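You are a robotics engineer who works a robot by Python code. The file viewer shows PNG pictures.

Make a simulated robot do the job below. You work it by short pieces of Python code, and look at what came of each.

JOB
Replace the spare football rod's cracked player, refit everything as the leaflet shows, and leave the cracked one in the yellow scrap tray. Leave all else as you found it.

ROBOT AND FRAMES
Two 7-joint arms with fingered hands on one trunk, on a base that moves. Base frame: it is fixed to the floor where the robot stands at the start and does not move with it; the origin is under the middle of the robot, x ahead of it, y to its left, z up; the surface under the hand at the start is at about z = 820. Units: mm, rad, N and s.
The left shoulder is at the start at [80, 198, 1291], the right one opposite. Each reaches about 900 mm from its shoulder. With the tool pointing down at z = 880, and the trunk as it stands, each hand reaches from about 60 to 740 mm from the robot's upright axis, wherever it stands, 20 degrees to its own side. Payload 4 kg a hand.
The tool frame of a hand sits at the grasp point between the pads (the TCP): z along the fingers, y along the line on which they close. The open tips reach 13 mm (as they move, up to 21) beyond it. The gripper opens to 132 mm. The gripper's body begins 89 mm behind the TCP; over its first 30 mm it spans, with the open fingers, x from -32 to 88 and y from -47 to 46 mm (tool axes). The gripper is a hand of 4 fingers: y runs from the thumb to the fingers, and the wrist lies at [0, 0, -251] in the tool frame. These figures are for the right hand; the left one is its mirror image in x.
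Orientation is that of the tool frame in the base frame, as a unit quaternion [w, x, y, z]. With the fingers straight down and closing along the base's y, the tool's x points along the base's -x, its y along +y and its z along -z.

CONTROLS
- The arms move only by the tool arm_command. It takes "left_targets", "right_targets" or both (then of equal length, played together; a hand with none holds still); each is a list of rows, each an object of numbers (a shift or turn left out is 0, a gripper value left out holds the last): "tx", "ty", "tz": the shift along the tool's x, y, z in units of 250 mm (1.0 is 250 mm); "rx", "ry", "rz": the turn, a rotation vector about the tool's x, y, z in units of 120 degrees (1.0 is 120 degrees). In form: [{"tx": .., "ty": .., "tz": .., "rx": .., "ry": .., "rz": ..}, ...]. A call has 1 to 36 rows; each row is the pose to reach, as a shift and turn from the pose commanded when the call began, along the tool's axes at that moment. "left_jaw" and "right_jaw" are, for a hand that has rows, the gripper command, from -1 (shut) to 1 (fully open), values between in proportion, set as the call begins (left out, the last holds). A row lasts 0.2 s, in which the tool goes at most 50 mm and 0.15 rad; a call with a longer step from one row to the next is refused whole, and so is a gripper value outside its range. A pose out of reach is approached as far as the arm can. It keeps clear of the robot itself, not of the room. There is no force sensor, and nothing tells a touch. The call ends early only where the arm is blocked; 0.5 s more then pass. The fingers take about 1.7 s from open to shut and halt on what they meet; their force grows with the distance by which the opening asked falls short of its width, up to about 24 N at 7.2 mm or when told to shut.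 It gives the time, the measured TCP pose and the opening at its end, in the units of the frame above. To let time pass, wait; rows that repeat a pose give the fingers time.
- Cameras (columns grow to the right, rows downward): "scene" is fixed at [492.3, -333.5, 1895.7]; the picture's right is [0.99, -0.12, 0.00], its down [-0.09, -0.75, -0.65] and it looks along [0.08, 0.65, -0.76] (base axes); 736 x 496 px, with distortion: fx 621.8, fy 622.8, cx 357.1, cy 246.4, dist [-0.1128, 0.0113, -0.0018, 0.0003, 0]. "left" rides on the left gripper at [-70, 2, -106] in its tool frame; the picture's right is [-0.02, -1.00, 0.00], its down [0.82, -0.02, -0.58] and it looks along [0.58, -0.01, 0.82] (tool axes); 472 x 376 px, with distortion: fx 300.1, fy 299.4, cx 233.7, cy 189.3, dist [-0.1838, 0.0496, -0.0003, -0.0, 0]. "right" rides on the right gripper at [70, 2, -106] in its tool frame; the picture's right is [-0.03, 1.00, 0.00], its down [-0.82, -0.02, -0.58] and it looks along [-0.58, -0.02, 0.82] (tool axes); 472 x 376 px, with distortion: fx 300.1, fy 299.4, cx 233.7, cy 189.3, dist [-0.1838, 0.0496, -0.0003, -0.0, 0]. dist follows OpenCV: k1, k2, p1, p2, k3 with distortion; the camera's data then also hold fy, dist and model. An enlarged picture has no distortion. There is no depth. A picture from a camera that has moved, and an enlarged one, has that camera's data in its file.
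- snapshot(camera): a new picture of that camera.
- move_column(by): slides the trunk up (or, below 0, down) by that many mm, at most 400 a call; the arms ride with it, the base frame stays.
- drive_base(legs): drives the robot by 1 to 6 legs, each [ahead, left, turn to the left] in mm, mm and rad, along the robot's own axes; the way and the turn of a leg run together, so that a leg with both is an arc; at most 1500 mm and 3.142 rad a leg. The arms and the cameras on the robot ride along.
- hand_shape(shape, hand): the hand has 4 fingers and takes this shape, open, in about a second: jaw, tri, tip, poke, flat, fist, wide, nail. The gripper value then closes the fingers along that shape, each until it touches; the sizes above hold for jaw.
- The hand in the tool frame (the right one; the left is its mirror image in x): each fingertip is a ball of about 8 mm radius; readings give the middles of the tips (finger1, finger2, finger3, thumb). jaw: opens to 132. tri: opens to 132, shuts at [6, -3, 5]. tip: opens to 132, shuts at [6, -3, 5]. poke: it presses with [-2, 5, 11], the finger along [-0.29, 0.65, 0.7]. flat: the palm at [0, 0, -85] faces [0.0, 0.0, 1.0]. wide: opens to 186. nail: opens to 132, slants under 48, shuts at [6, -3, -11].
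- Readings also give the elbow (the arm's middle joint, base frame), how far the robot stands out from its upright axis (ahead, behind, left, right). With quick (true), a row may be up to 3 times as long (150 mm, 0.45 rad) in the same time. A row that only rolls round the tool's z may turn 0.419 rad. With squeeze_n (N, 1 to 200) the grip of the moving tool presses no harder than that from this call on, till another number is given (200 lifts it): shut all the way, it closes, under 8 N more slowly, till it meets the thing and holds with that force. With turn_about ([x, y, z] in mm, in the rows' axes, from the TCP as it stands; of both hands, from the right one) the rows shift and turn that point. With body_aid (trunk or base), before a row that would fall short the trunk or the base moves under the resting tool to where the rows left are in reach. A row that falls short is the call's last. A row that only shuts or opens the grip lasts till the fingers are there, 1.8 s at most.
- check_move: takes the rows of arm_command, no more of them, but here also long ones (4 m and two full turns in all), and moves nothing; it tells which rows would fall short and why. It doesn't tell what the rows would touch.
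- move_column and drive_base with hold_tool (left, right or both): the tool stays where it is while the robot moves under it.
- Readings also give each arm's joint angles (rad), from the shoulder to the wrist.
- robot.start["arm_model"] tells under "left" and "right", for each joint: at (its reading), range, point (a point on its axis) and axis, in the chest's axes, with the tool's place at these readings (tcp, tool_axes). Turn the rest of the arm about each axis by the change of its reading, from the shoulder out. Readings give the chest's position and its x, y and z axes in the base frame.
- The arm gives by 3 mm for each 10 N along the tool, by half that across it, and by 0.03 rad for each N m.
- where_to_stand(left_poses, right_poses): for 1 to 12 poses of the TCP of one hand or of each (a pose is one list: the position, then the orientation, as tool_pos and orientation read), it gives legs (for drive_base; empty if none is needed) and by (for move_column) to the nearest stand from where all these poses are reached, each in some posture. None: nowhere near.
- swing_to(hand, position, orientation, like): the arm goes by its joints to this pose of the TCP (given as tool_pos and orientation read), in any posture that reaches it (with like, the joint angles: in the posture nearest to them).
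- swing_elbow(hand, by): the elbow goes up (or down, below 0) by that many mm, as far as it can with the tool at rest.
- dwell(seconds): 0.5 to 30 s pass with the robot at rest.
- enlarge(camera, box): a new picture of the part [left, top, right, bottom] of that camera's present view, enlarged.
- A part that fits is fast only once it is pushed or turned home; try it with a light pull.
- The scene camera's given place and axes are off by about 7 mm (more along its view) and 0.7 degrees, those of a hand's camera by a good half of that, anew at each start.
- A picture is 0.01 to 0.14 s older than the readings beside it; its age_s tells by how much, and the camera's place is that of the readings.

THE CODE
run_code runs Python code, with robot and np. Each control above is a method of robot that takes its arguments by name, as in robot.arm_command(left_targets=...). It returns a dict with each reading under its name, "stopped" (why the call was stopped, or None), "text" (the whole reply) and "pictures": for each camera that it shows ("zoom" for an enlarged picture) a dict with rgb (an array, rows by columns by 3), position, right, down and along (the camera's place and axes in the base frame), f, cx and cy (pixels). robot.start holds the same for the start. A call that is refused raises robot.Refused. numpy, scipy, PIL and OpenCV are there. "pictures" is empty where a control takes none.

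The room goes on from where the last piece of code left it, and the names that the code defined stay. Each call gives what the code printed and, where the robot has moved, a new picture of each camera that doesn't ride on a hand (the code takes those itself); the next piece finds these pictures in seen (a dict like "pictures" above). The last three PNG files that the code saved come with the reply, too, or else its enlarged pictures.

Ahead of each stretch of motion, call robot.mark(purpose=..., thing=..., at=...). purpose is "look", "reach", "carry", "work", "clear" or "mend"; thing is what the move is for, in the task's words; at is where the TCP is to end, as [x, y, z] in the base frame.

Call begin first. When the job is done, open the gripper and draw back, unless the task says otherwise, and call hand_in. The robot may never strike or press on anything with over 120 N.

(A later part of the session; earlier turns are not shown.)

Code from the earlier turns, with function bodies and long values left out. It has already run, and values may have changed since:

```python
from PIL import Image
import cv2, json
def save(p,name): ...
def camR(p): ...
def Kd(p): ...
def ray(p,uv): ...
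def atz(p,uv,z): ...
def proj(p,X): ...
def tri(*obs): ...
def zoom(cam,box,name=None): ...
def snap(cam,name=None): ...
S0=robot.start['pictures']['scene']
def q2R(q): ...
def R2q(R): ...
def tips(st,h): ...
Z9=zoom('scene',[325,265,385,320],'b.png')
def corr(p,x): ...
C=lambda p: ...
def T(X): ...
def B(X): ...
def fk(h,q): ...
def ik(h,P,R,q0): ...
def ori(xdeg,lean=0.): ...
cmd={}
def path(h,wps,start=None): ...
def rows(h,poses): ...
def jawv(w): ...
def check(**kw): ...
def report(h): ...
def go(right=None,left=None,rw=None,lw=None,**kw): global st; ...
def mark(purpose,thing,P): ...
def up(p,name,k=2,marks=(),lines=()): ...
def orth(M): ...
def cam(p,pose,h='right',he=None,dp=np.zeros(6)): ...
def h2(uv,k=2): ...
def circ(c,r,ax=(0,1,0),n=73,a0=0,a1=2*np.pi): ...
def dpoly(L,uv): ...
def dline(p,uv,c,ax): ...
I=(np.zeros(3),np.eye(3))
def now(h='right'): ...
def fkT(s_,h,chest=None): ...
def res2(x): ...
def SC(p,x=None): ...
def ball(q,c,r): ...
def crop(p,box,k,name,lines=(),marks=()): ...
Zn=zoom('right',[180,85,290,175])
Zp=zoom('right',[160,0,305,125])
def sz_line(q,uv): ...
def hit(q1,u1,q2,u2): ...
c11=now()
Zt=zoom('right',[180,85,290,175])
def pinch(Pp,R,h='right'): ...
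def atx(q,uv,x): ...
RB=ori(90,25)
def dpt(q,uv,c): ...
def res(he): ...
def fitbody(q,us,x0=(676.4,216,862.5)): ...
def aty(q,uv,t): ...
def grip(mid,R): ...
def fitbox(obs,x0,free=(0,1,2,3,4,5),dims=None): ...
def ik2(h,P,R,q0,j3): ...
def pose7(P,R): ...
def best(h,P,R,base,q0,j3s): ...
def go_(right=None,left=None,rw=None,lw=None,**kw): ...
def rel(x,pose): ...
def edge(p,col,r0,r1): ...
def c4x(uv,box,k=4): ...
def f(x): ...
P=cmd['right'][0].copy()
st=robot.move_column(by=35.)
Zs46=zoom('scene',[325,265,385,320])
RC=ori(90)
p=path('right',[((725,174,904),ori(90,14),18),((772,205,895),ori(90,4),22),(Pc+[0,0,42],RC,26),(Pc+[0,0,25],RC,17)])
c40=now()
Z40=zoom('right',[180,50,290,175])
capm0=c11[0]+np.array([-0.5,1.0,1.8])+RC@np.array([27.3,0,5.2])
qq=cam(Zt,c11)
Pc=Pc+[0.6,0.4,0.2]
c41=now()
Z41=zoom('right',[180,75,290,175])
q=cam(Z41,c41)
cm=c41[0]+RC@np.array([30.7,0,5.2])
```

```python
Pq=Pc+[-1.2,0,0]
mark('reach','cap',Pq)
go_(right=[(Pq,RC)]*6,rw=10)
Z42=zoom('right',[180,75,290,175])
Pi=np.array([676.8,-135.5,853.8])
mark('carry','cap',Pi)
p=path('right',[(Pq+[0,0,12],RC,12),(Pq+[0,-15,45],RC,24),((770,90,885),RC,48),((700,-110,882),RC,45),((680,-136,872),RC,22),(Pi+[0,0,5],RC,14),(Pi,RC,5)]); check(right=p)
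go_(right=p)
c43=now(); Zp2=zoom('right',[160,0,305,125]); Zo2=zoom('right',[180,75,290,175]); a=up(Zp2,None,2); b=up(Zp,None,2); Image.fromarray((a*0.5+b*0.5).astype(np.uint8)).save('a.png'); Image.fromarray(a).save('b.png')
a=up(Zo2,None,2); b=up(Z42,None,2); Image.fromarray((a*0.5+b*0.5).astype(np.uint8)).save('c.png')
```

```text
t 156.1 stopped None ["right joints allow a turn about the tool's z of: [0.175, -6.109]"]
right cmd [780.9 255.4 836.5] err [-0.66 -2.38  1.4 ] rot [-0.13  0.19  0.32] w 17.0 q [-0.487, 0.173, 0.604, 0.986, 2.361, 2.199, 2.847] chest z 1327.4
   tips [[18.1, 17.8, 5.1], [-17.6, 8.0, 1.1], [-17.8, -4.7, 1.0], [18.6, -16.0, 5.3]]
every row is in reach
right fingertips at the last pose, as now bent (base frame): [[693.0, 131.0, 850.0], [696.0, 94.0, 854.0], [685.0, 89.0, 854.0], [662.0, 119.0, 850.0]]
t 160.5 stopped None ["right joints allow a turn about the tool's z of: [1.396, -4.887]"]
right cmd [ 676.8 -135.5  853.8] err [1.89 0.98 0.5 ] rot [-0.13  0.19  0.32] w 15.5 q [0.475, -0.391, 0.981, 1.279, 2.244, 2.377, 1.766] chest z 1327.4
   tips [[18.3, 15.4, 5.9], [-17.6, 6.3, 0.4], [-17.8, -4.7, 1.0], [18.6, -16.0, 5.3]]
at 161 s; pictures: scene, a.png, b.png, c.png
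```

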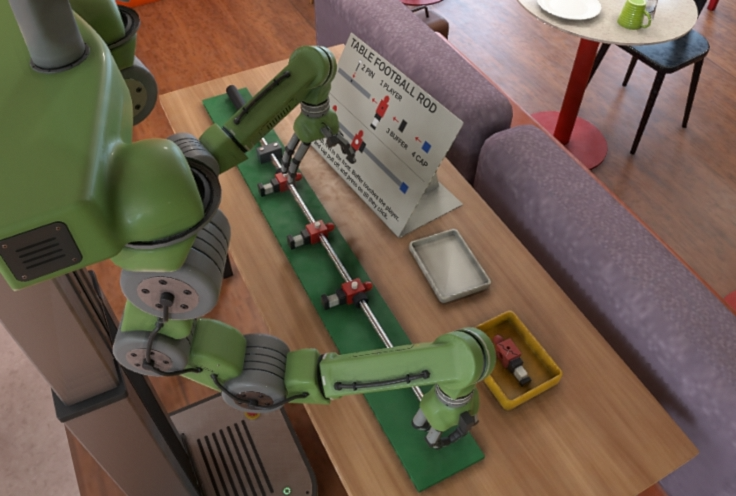

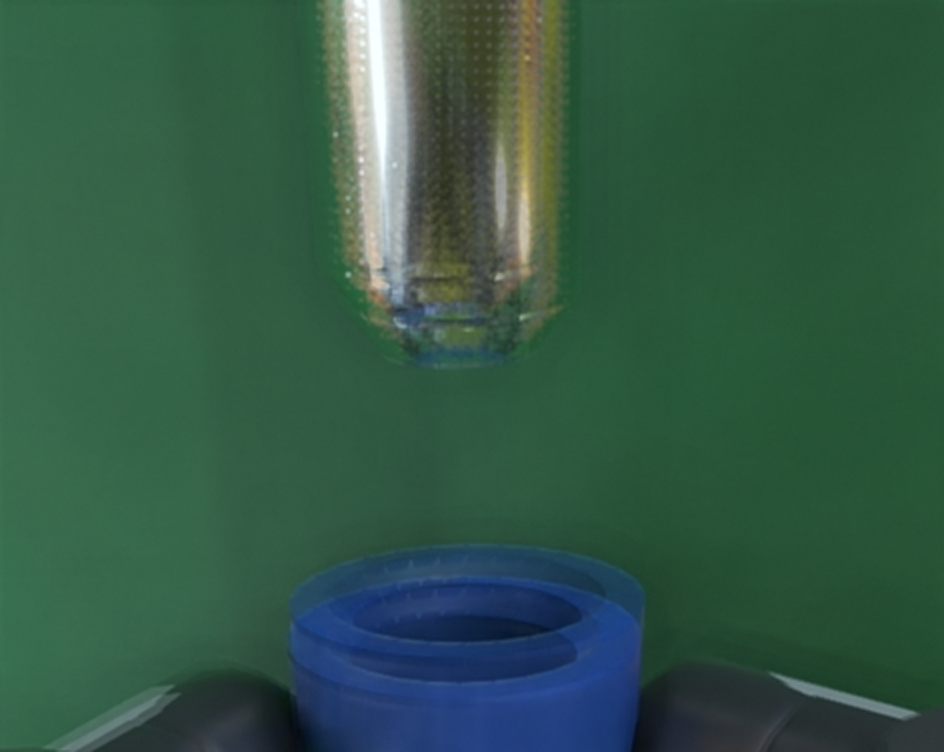

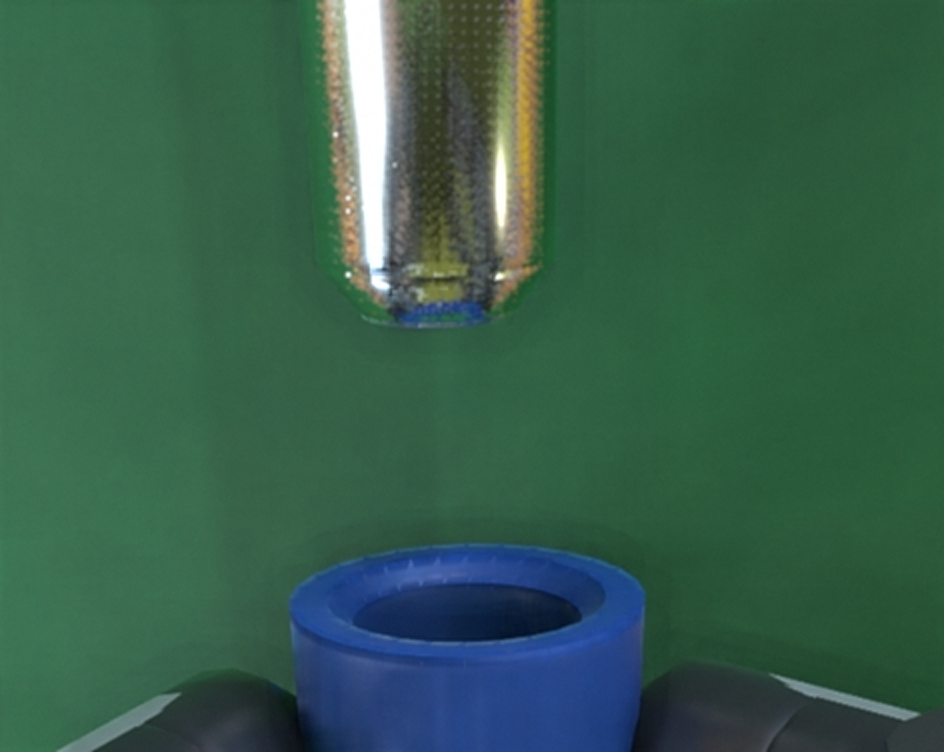

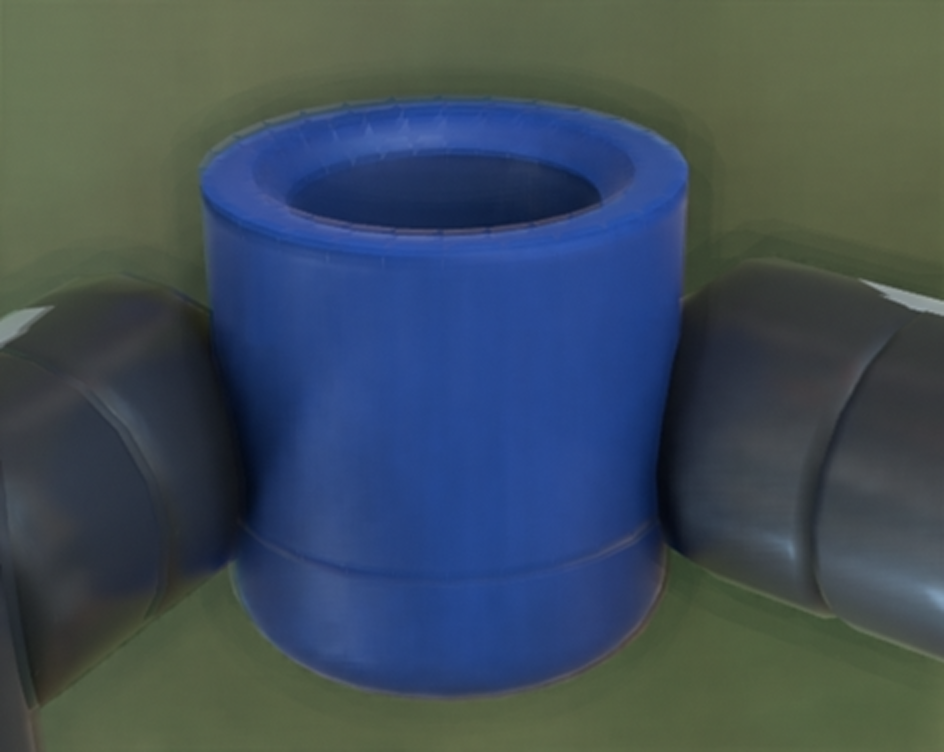

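```python
P=cmd['right'][0]+[-1.5,0,-0.3]; Pe=np.array([P[0],-103.0,P[2]])
mark('work','cap',Pe)
go_(right=path('right',[(P+[0,10,0],RC,6),(Pe,RC,3.3)]))
c44=now(); Zo3=zoom('right',[180,60,290,175]); up(Zo3,'a.png',2)
```

```text
t 162.8 stopped None ["right joints allow a turn about the tool's z of: [1.222, -3.84]"]
right cmd [ 675.3 -103.   853.5] err [ 1.31 -1.96  0.8 ] rot [-0.13  0.19  0.32] w 16.2 q [0.396, -0.442, 0.977, 1.34, 2.234, 2.391, 1.834] chest z 1327.4
   tips [[18.3, 15.4, 5.9], [-17.6, 6.3, 0.4], [-17.8, -4.7, 1.0], [18.6, -16.0, 5.3]]
at 163 s; pictures: scene, a.png
```

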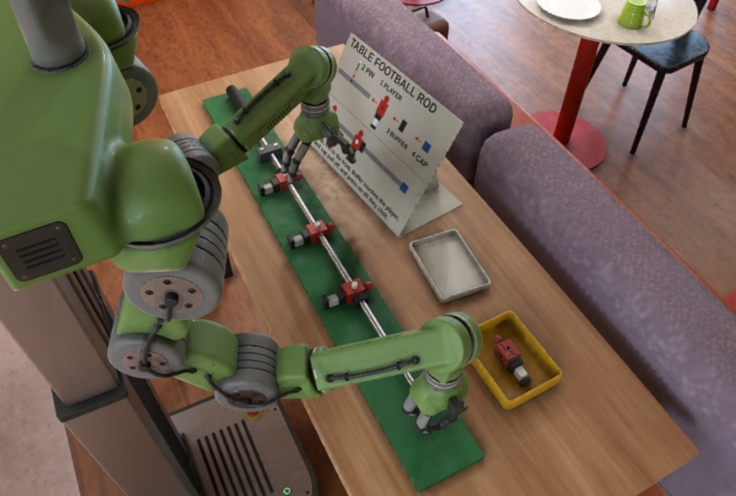

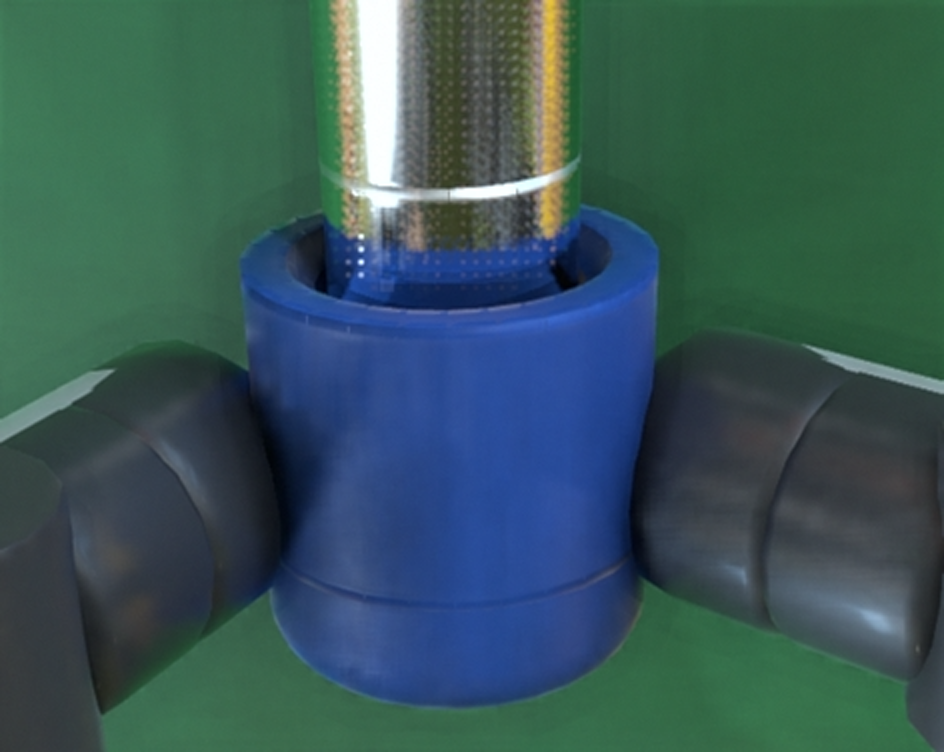

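```python
Pe=cmd['right'][0]+[0,5,0]
mark('work','cap',Pe)
go_(right=path('right',[(Pe,RC,1.7)]))
c45=now(); Zo4=zoom('right',[180,75,290,165]); up(Zo4,'a.png',2); print(Zo4['f'],Zn['f'])
```

```text
t 163.7 stopped None ["right joints allow a turn about the tool's z of: [1.396, -3.491]"]
right cmd [675.3 -98.  853.5] err [ 2.03 -4.45  0.9 ] rot [-0.41 -0.01  0.32] w 15.8 q [0.386, -0.447, 0.976, 1.349, 2.231, 2.391, 1.845] chest z 1327.9
   tips [[18.3, 15.4, 5.9], [-17.6, 6.3, 0.4], [-17.8, -4.7, 1.0], [18.0, -15.0, 5.2]]
1200.0 1210.1
at 164 s; pictures: scene, a.png
```

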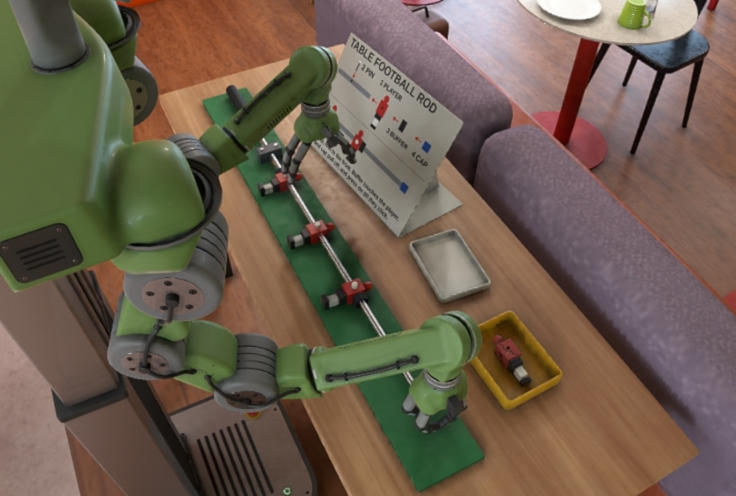

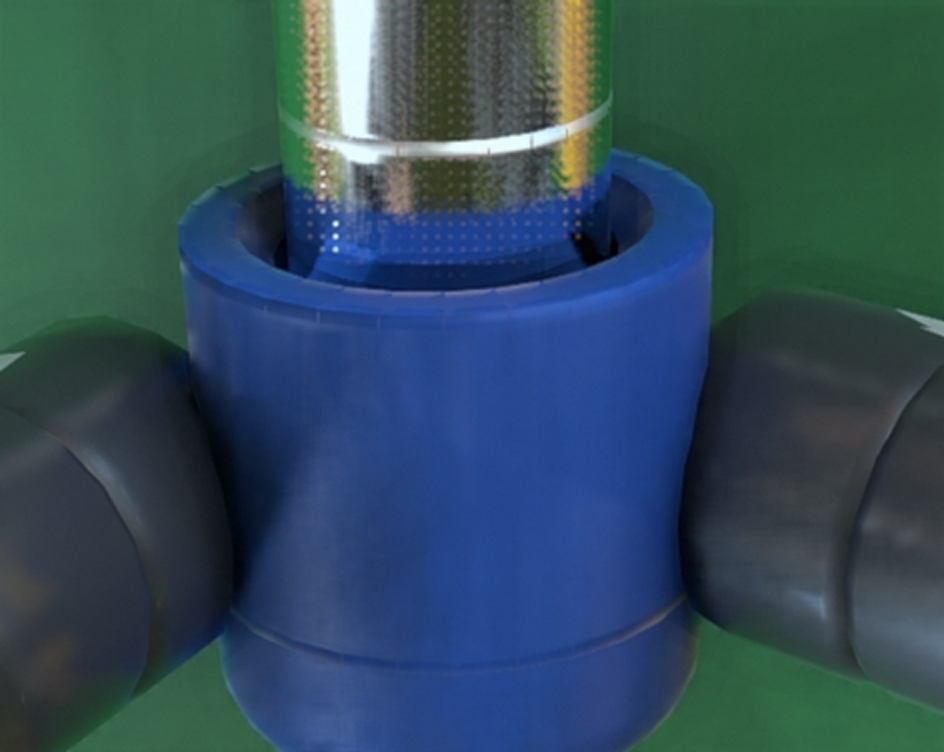

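```python
Pe=cmd['right'][0]+[0,4.5,0]
mark('work','cap',Pe)
go_(right=path('right',[(Pe,RC,2.3)]))
c46=now(); Zo5=zoom('right',[180,75,290,165]); up(Zo5,'a.png',2); R46=snap('right','r.png')
```

```text
t 164.5 stopped None ["right joints allow a turn about the tool's z of: [1.396, -3.316]"]
right cmd [675.3 -93.5 853.5] err [ 2.64 -7.58  0.6 ] rot [-0.76 -0.11  0.22] w 15.8 q [0.375, -0.45, 0.974, 1.354, 2.225, 2.388, 1.857] chest z 1327.9
   tips [[18.3, 15.4, 5.9], [-17.6, 6.3, 0.4], [-17.8, -4.7, 1.0], [18.0, -15.0, 5.2]]
at 165 s; pictures: scene, a.png, r.png
```

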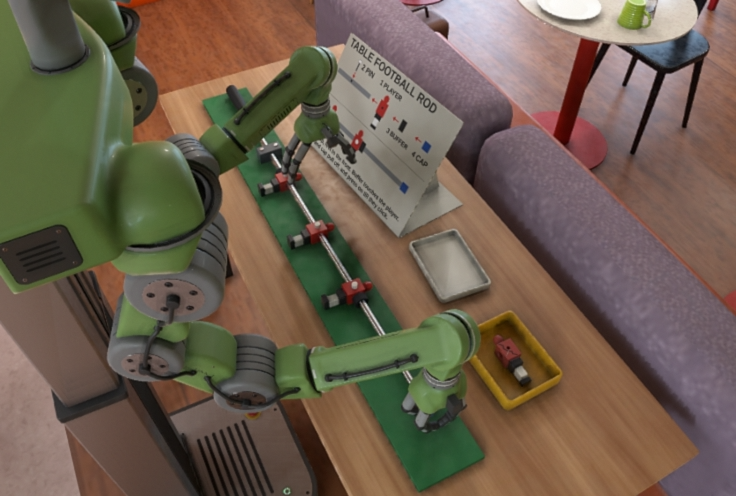

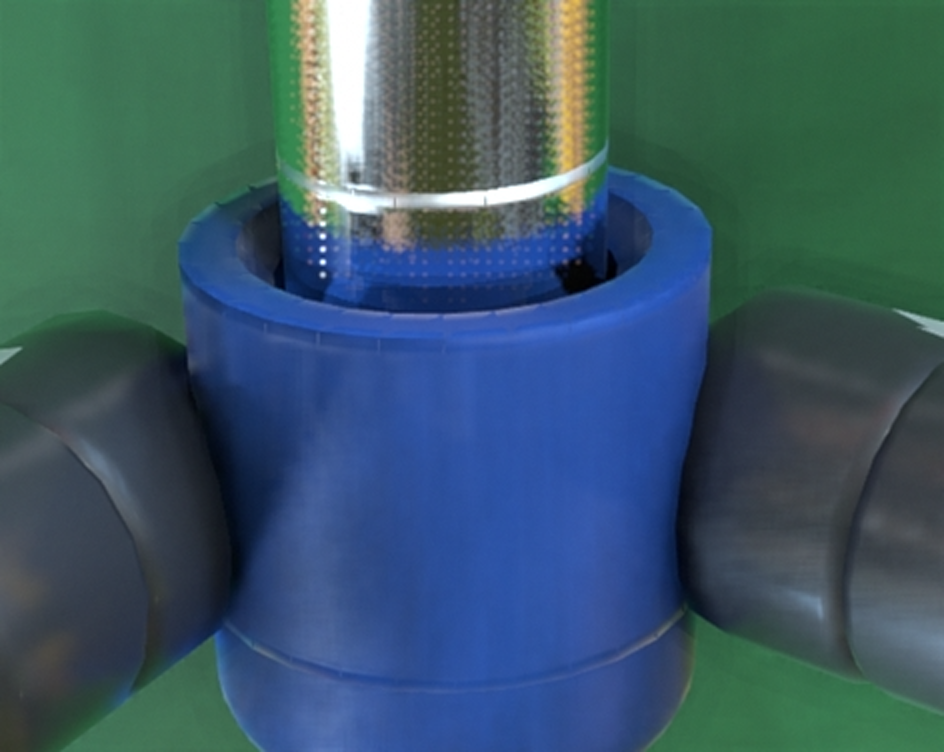

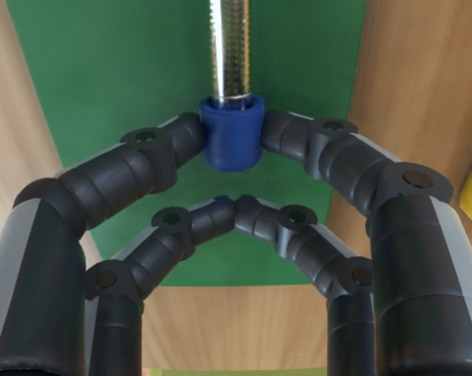

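```python
Pe=np.array([675.3,-101.8,853.5])
mark('work','cap',Pe)
go_(right=path('right',[(Pe,RC,3)]))
c47=now(); Zo6=zoom('right',[180,75,290,165]); up(Zo6,'a.png',2)
```

```text
t 165.4 stopped None ["right joints allow a turn about the tool's z of: [1.222, -3.665]"]
right cmd [ 675.3 -101.8  853.5] err [ 2.33 -0.12 -1.  ] rot [-0.32  0.06  0.32] w 15.7 q [0.391, -0.442, 0.972, 1.346, 2.232, 2.391, 1.84] chest z 1327.3
   tips [[18.3, 15.4, 5.9], [-17.6, 6.3, 0.4], [-17.8, -4.7, 1.0], [18.0, -15.0, 5.2]]
at 165 s; pictures: scene, a.png
```

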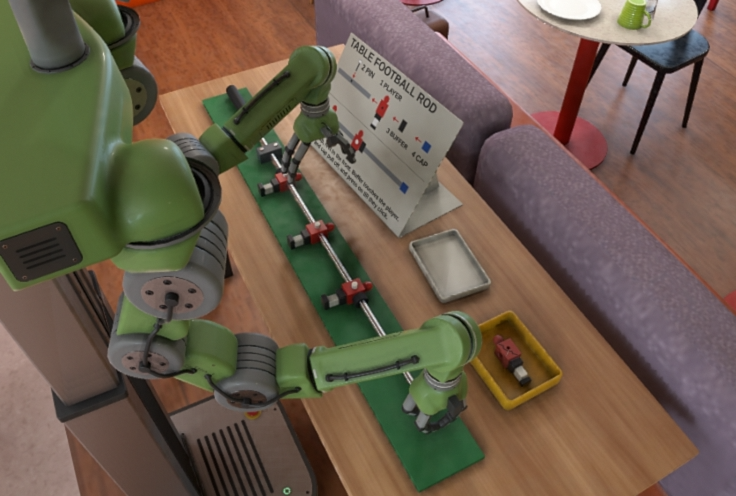

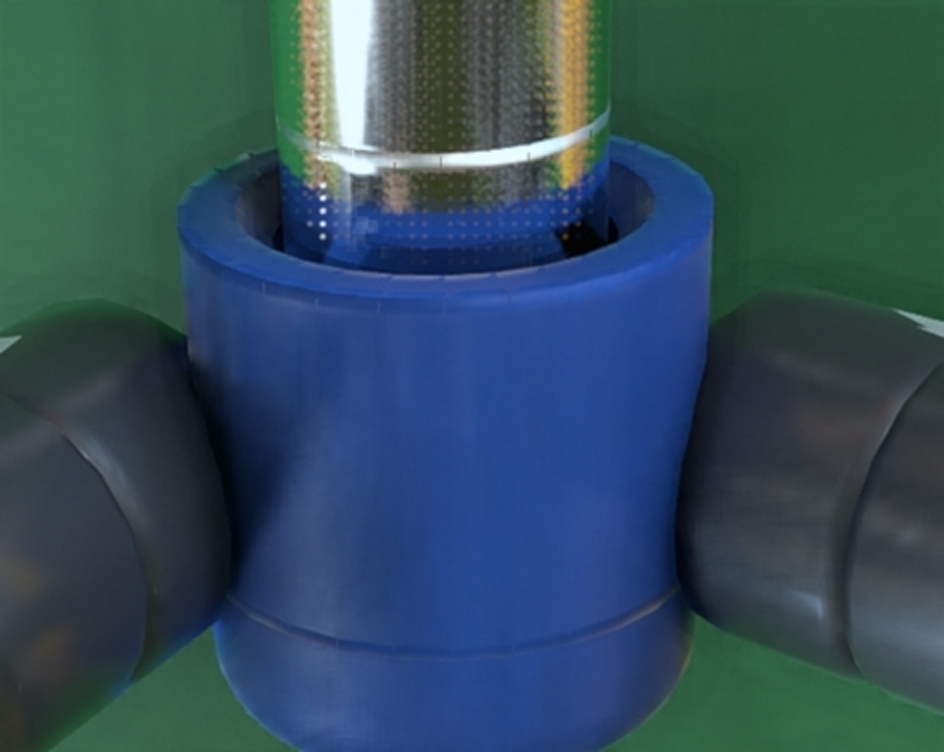

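```python
P=cmd['right'][0].copy(); Pe=np.array([715,-140,925.])
mark('clear','cap',Pe)
go_(right=[(P+[0,0.8,0],RC)]*4+path('right',[(P+[0,0,35],RC,12)],start=(P+[0,0.8,0],RC)),rw=48)
Zc2=zoom('right',[180,50,290,175]); up(Zc2,'c.png',2)
go_(right=path('right',[(Pe,RC,13)]),rw=132)
Zf1=zoom('scene',[285,215,405,320],'a.png'); Zf2=zoom('scene',[380,290,580,450],'b.png')
```

```text
t 168.3 stopped None ["right joints allow a turn about the tool's z of: [1.571, -2.443]"]
right cmd [ 675.3 -101.8  888.5] err [ 0.95 -1.53  1.2 ] rot [-0.16  0.03  0.32] w 48.8 q [0.394, -0.482, 1.105, 1.321, 2.129, 2.532, 1.731] chest z 1327.3
   tips [[17.9, 32.7, 5.2], [-17.1, 31.9, 5.8], [-18.4, -31.1, 4.8], [17.9, -32.1, 5.4]]
t 169.9 stopped None ["right joints allow a turn about the tool's z of: [1.571, -4.887]"]
right cmd [ 715. -140.  925.] err [ 1.81 -1.26  1.2 ] rot [-0.07  0.09  0.16] w 132.0 q [0.443, -0.295, 1.185, 1.096, 2.056, 2.625, 1.607] chest z 1327.0
   tips [[17.6, 73.9, 4.8], [-17.8, 73.9, 5.4], [-17.7, -73.9, 5.4], [17.8, -73.9, 4.5]]
at 170 s; pictures: scene, c.png, a.png, b.png
```

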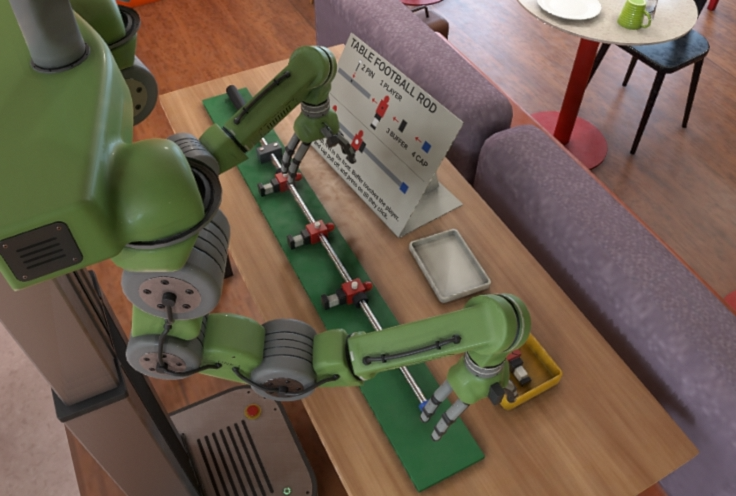

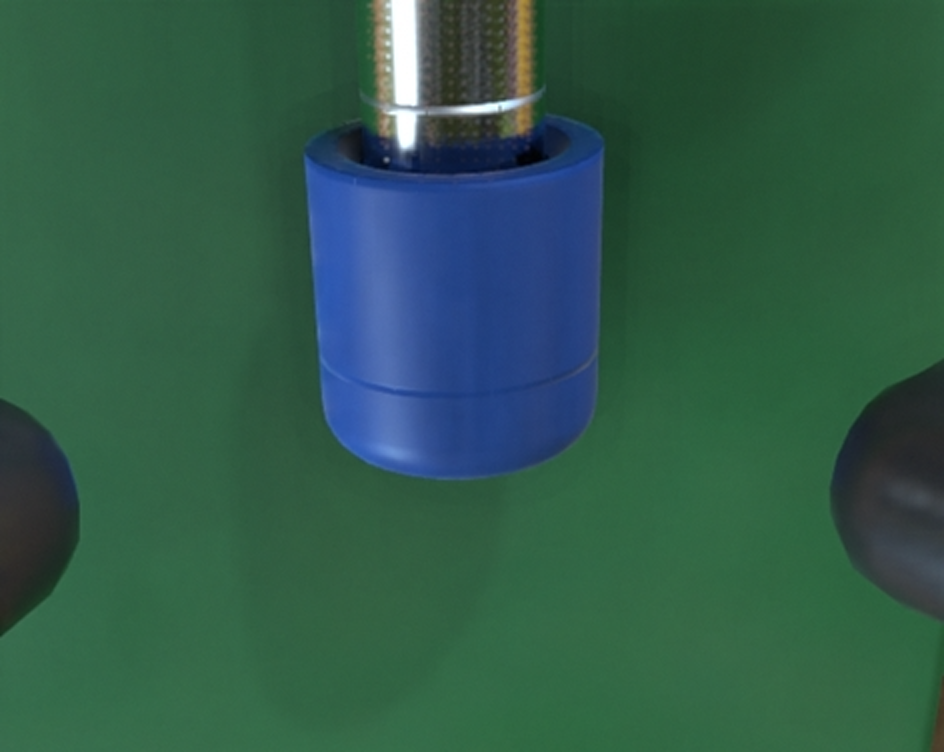

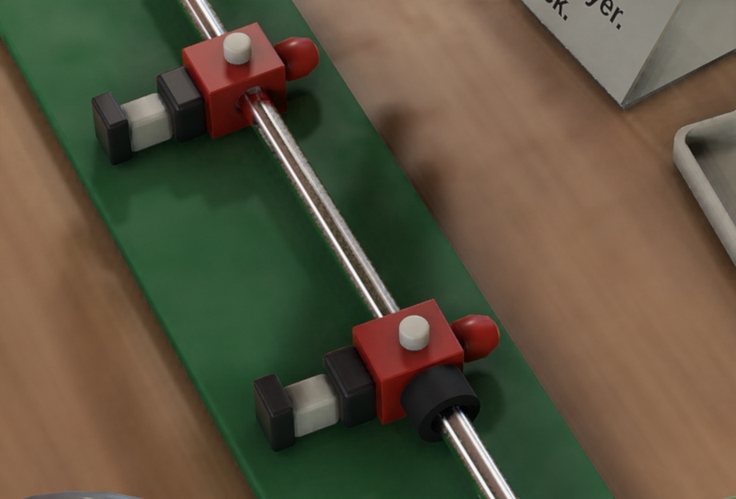

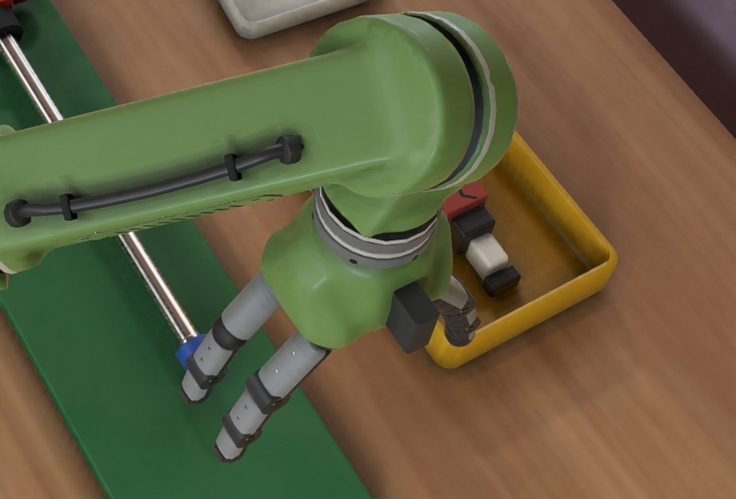

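```python
Zf3=zoom('scene',[325,265,385,320]); a=up(Zf3,None,1); b=up(Z9,None,1)
Image.fromarray(np.hstack([cv2.resize(i[100:420,230:560],None,fx=2,fy=2,interpolation=cv2.INTER_CUBIC) for i in (b,a)])).save('a.png')
Sx=snap('scene'); Image.fromarray((np.asarray(Sx['rgb'])*0.5+np.asarray(S0['rgb'])*0.5).astype(np.uint8)).resize((1472,992),Image.BICUBIC).save('b.png')
```

```text
at 170 s; pictures: a.png, b.png
```

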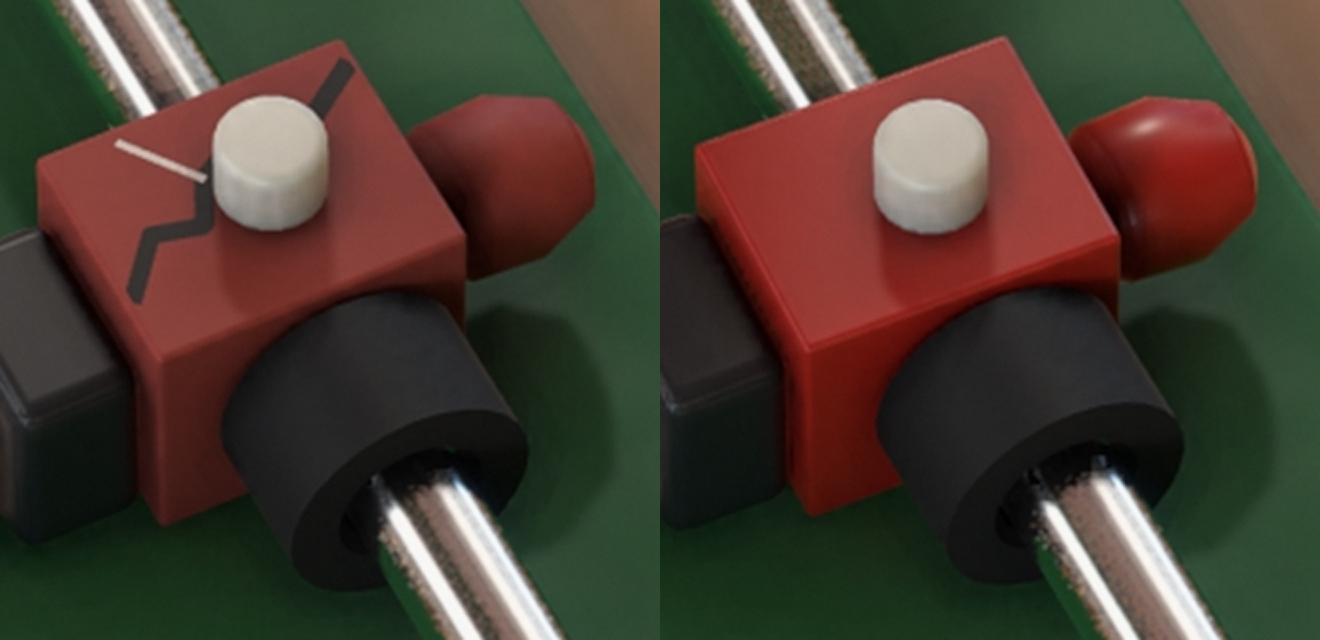

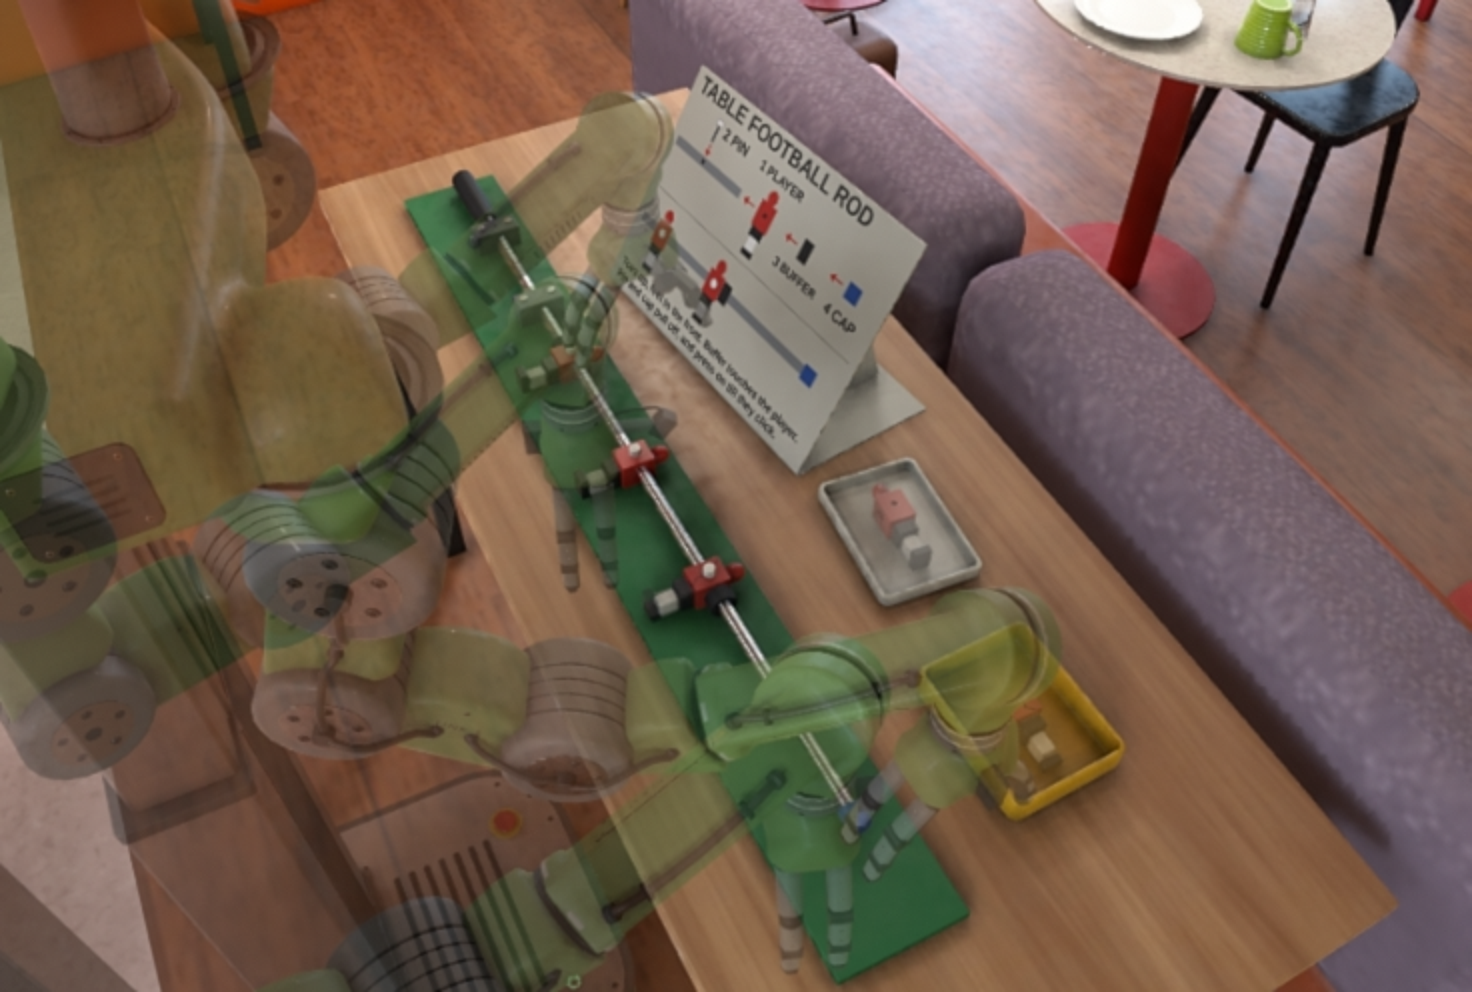

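Request:
hand_in()

```text
Handed in.
```

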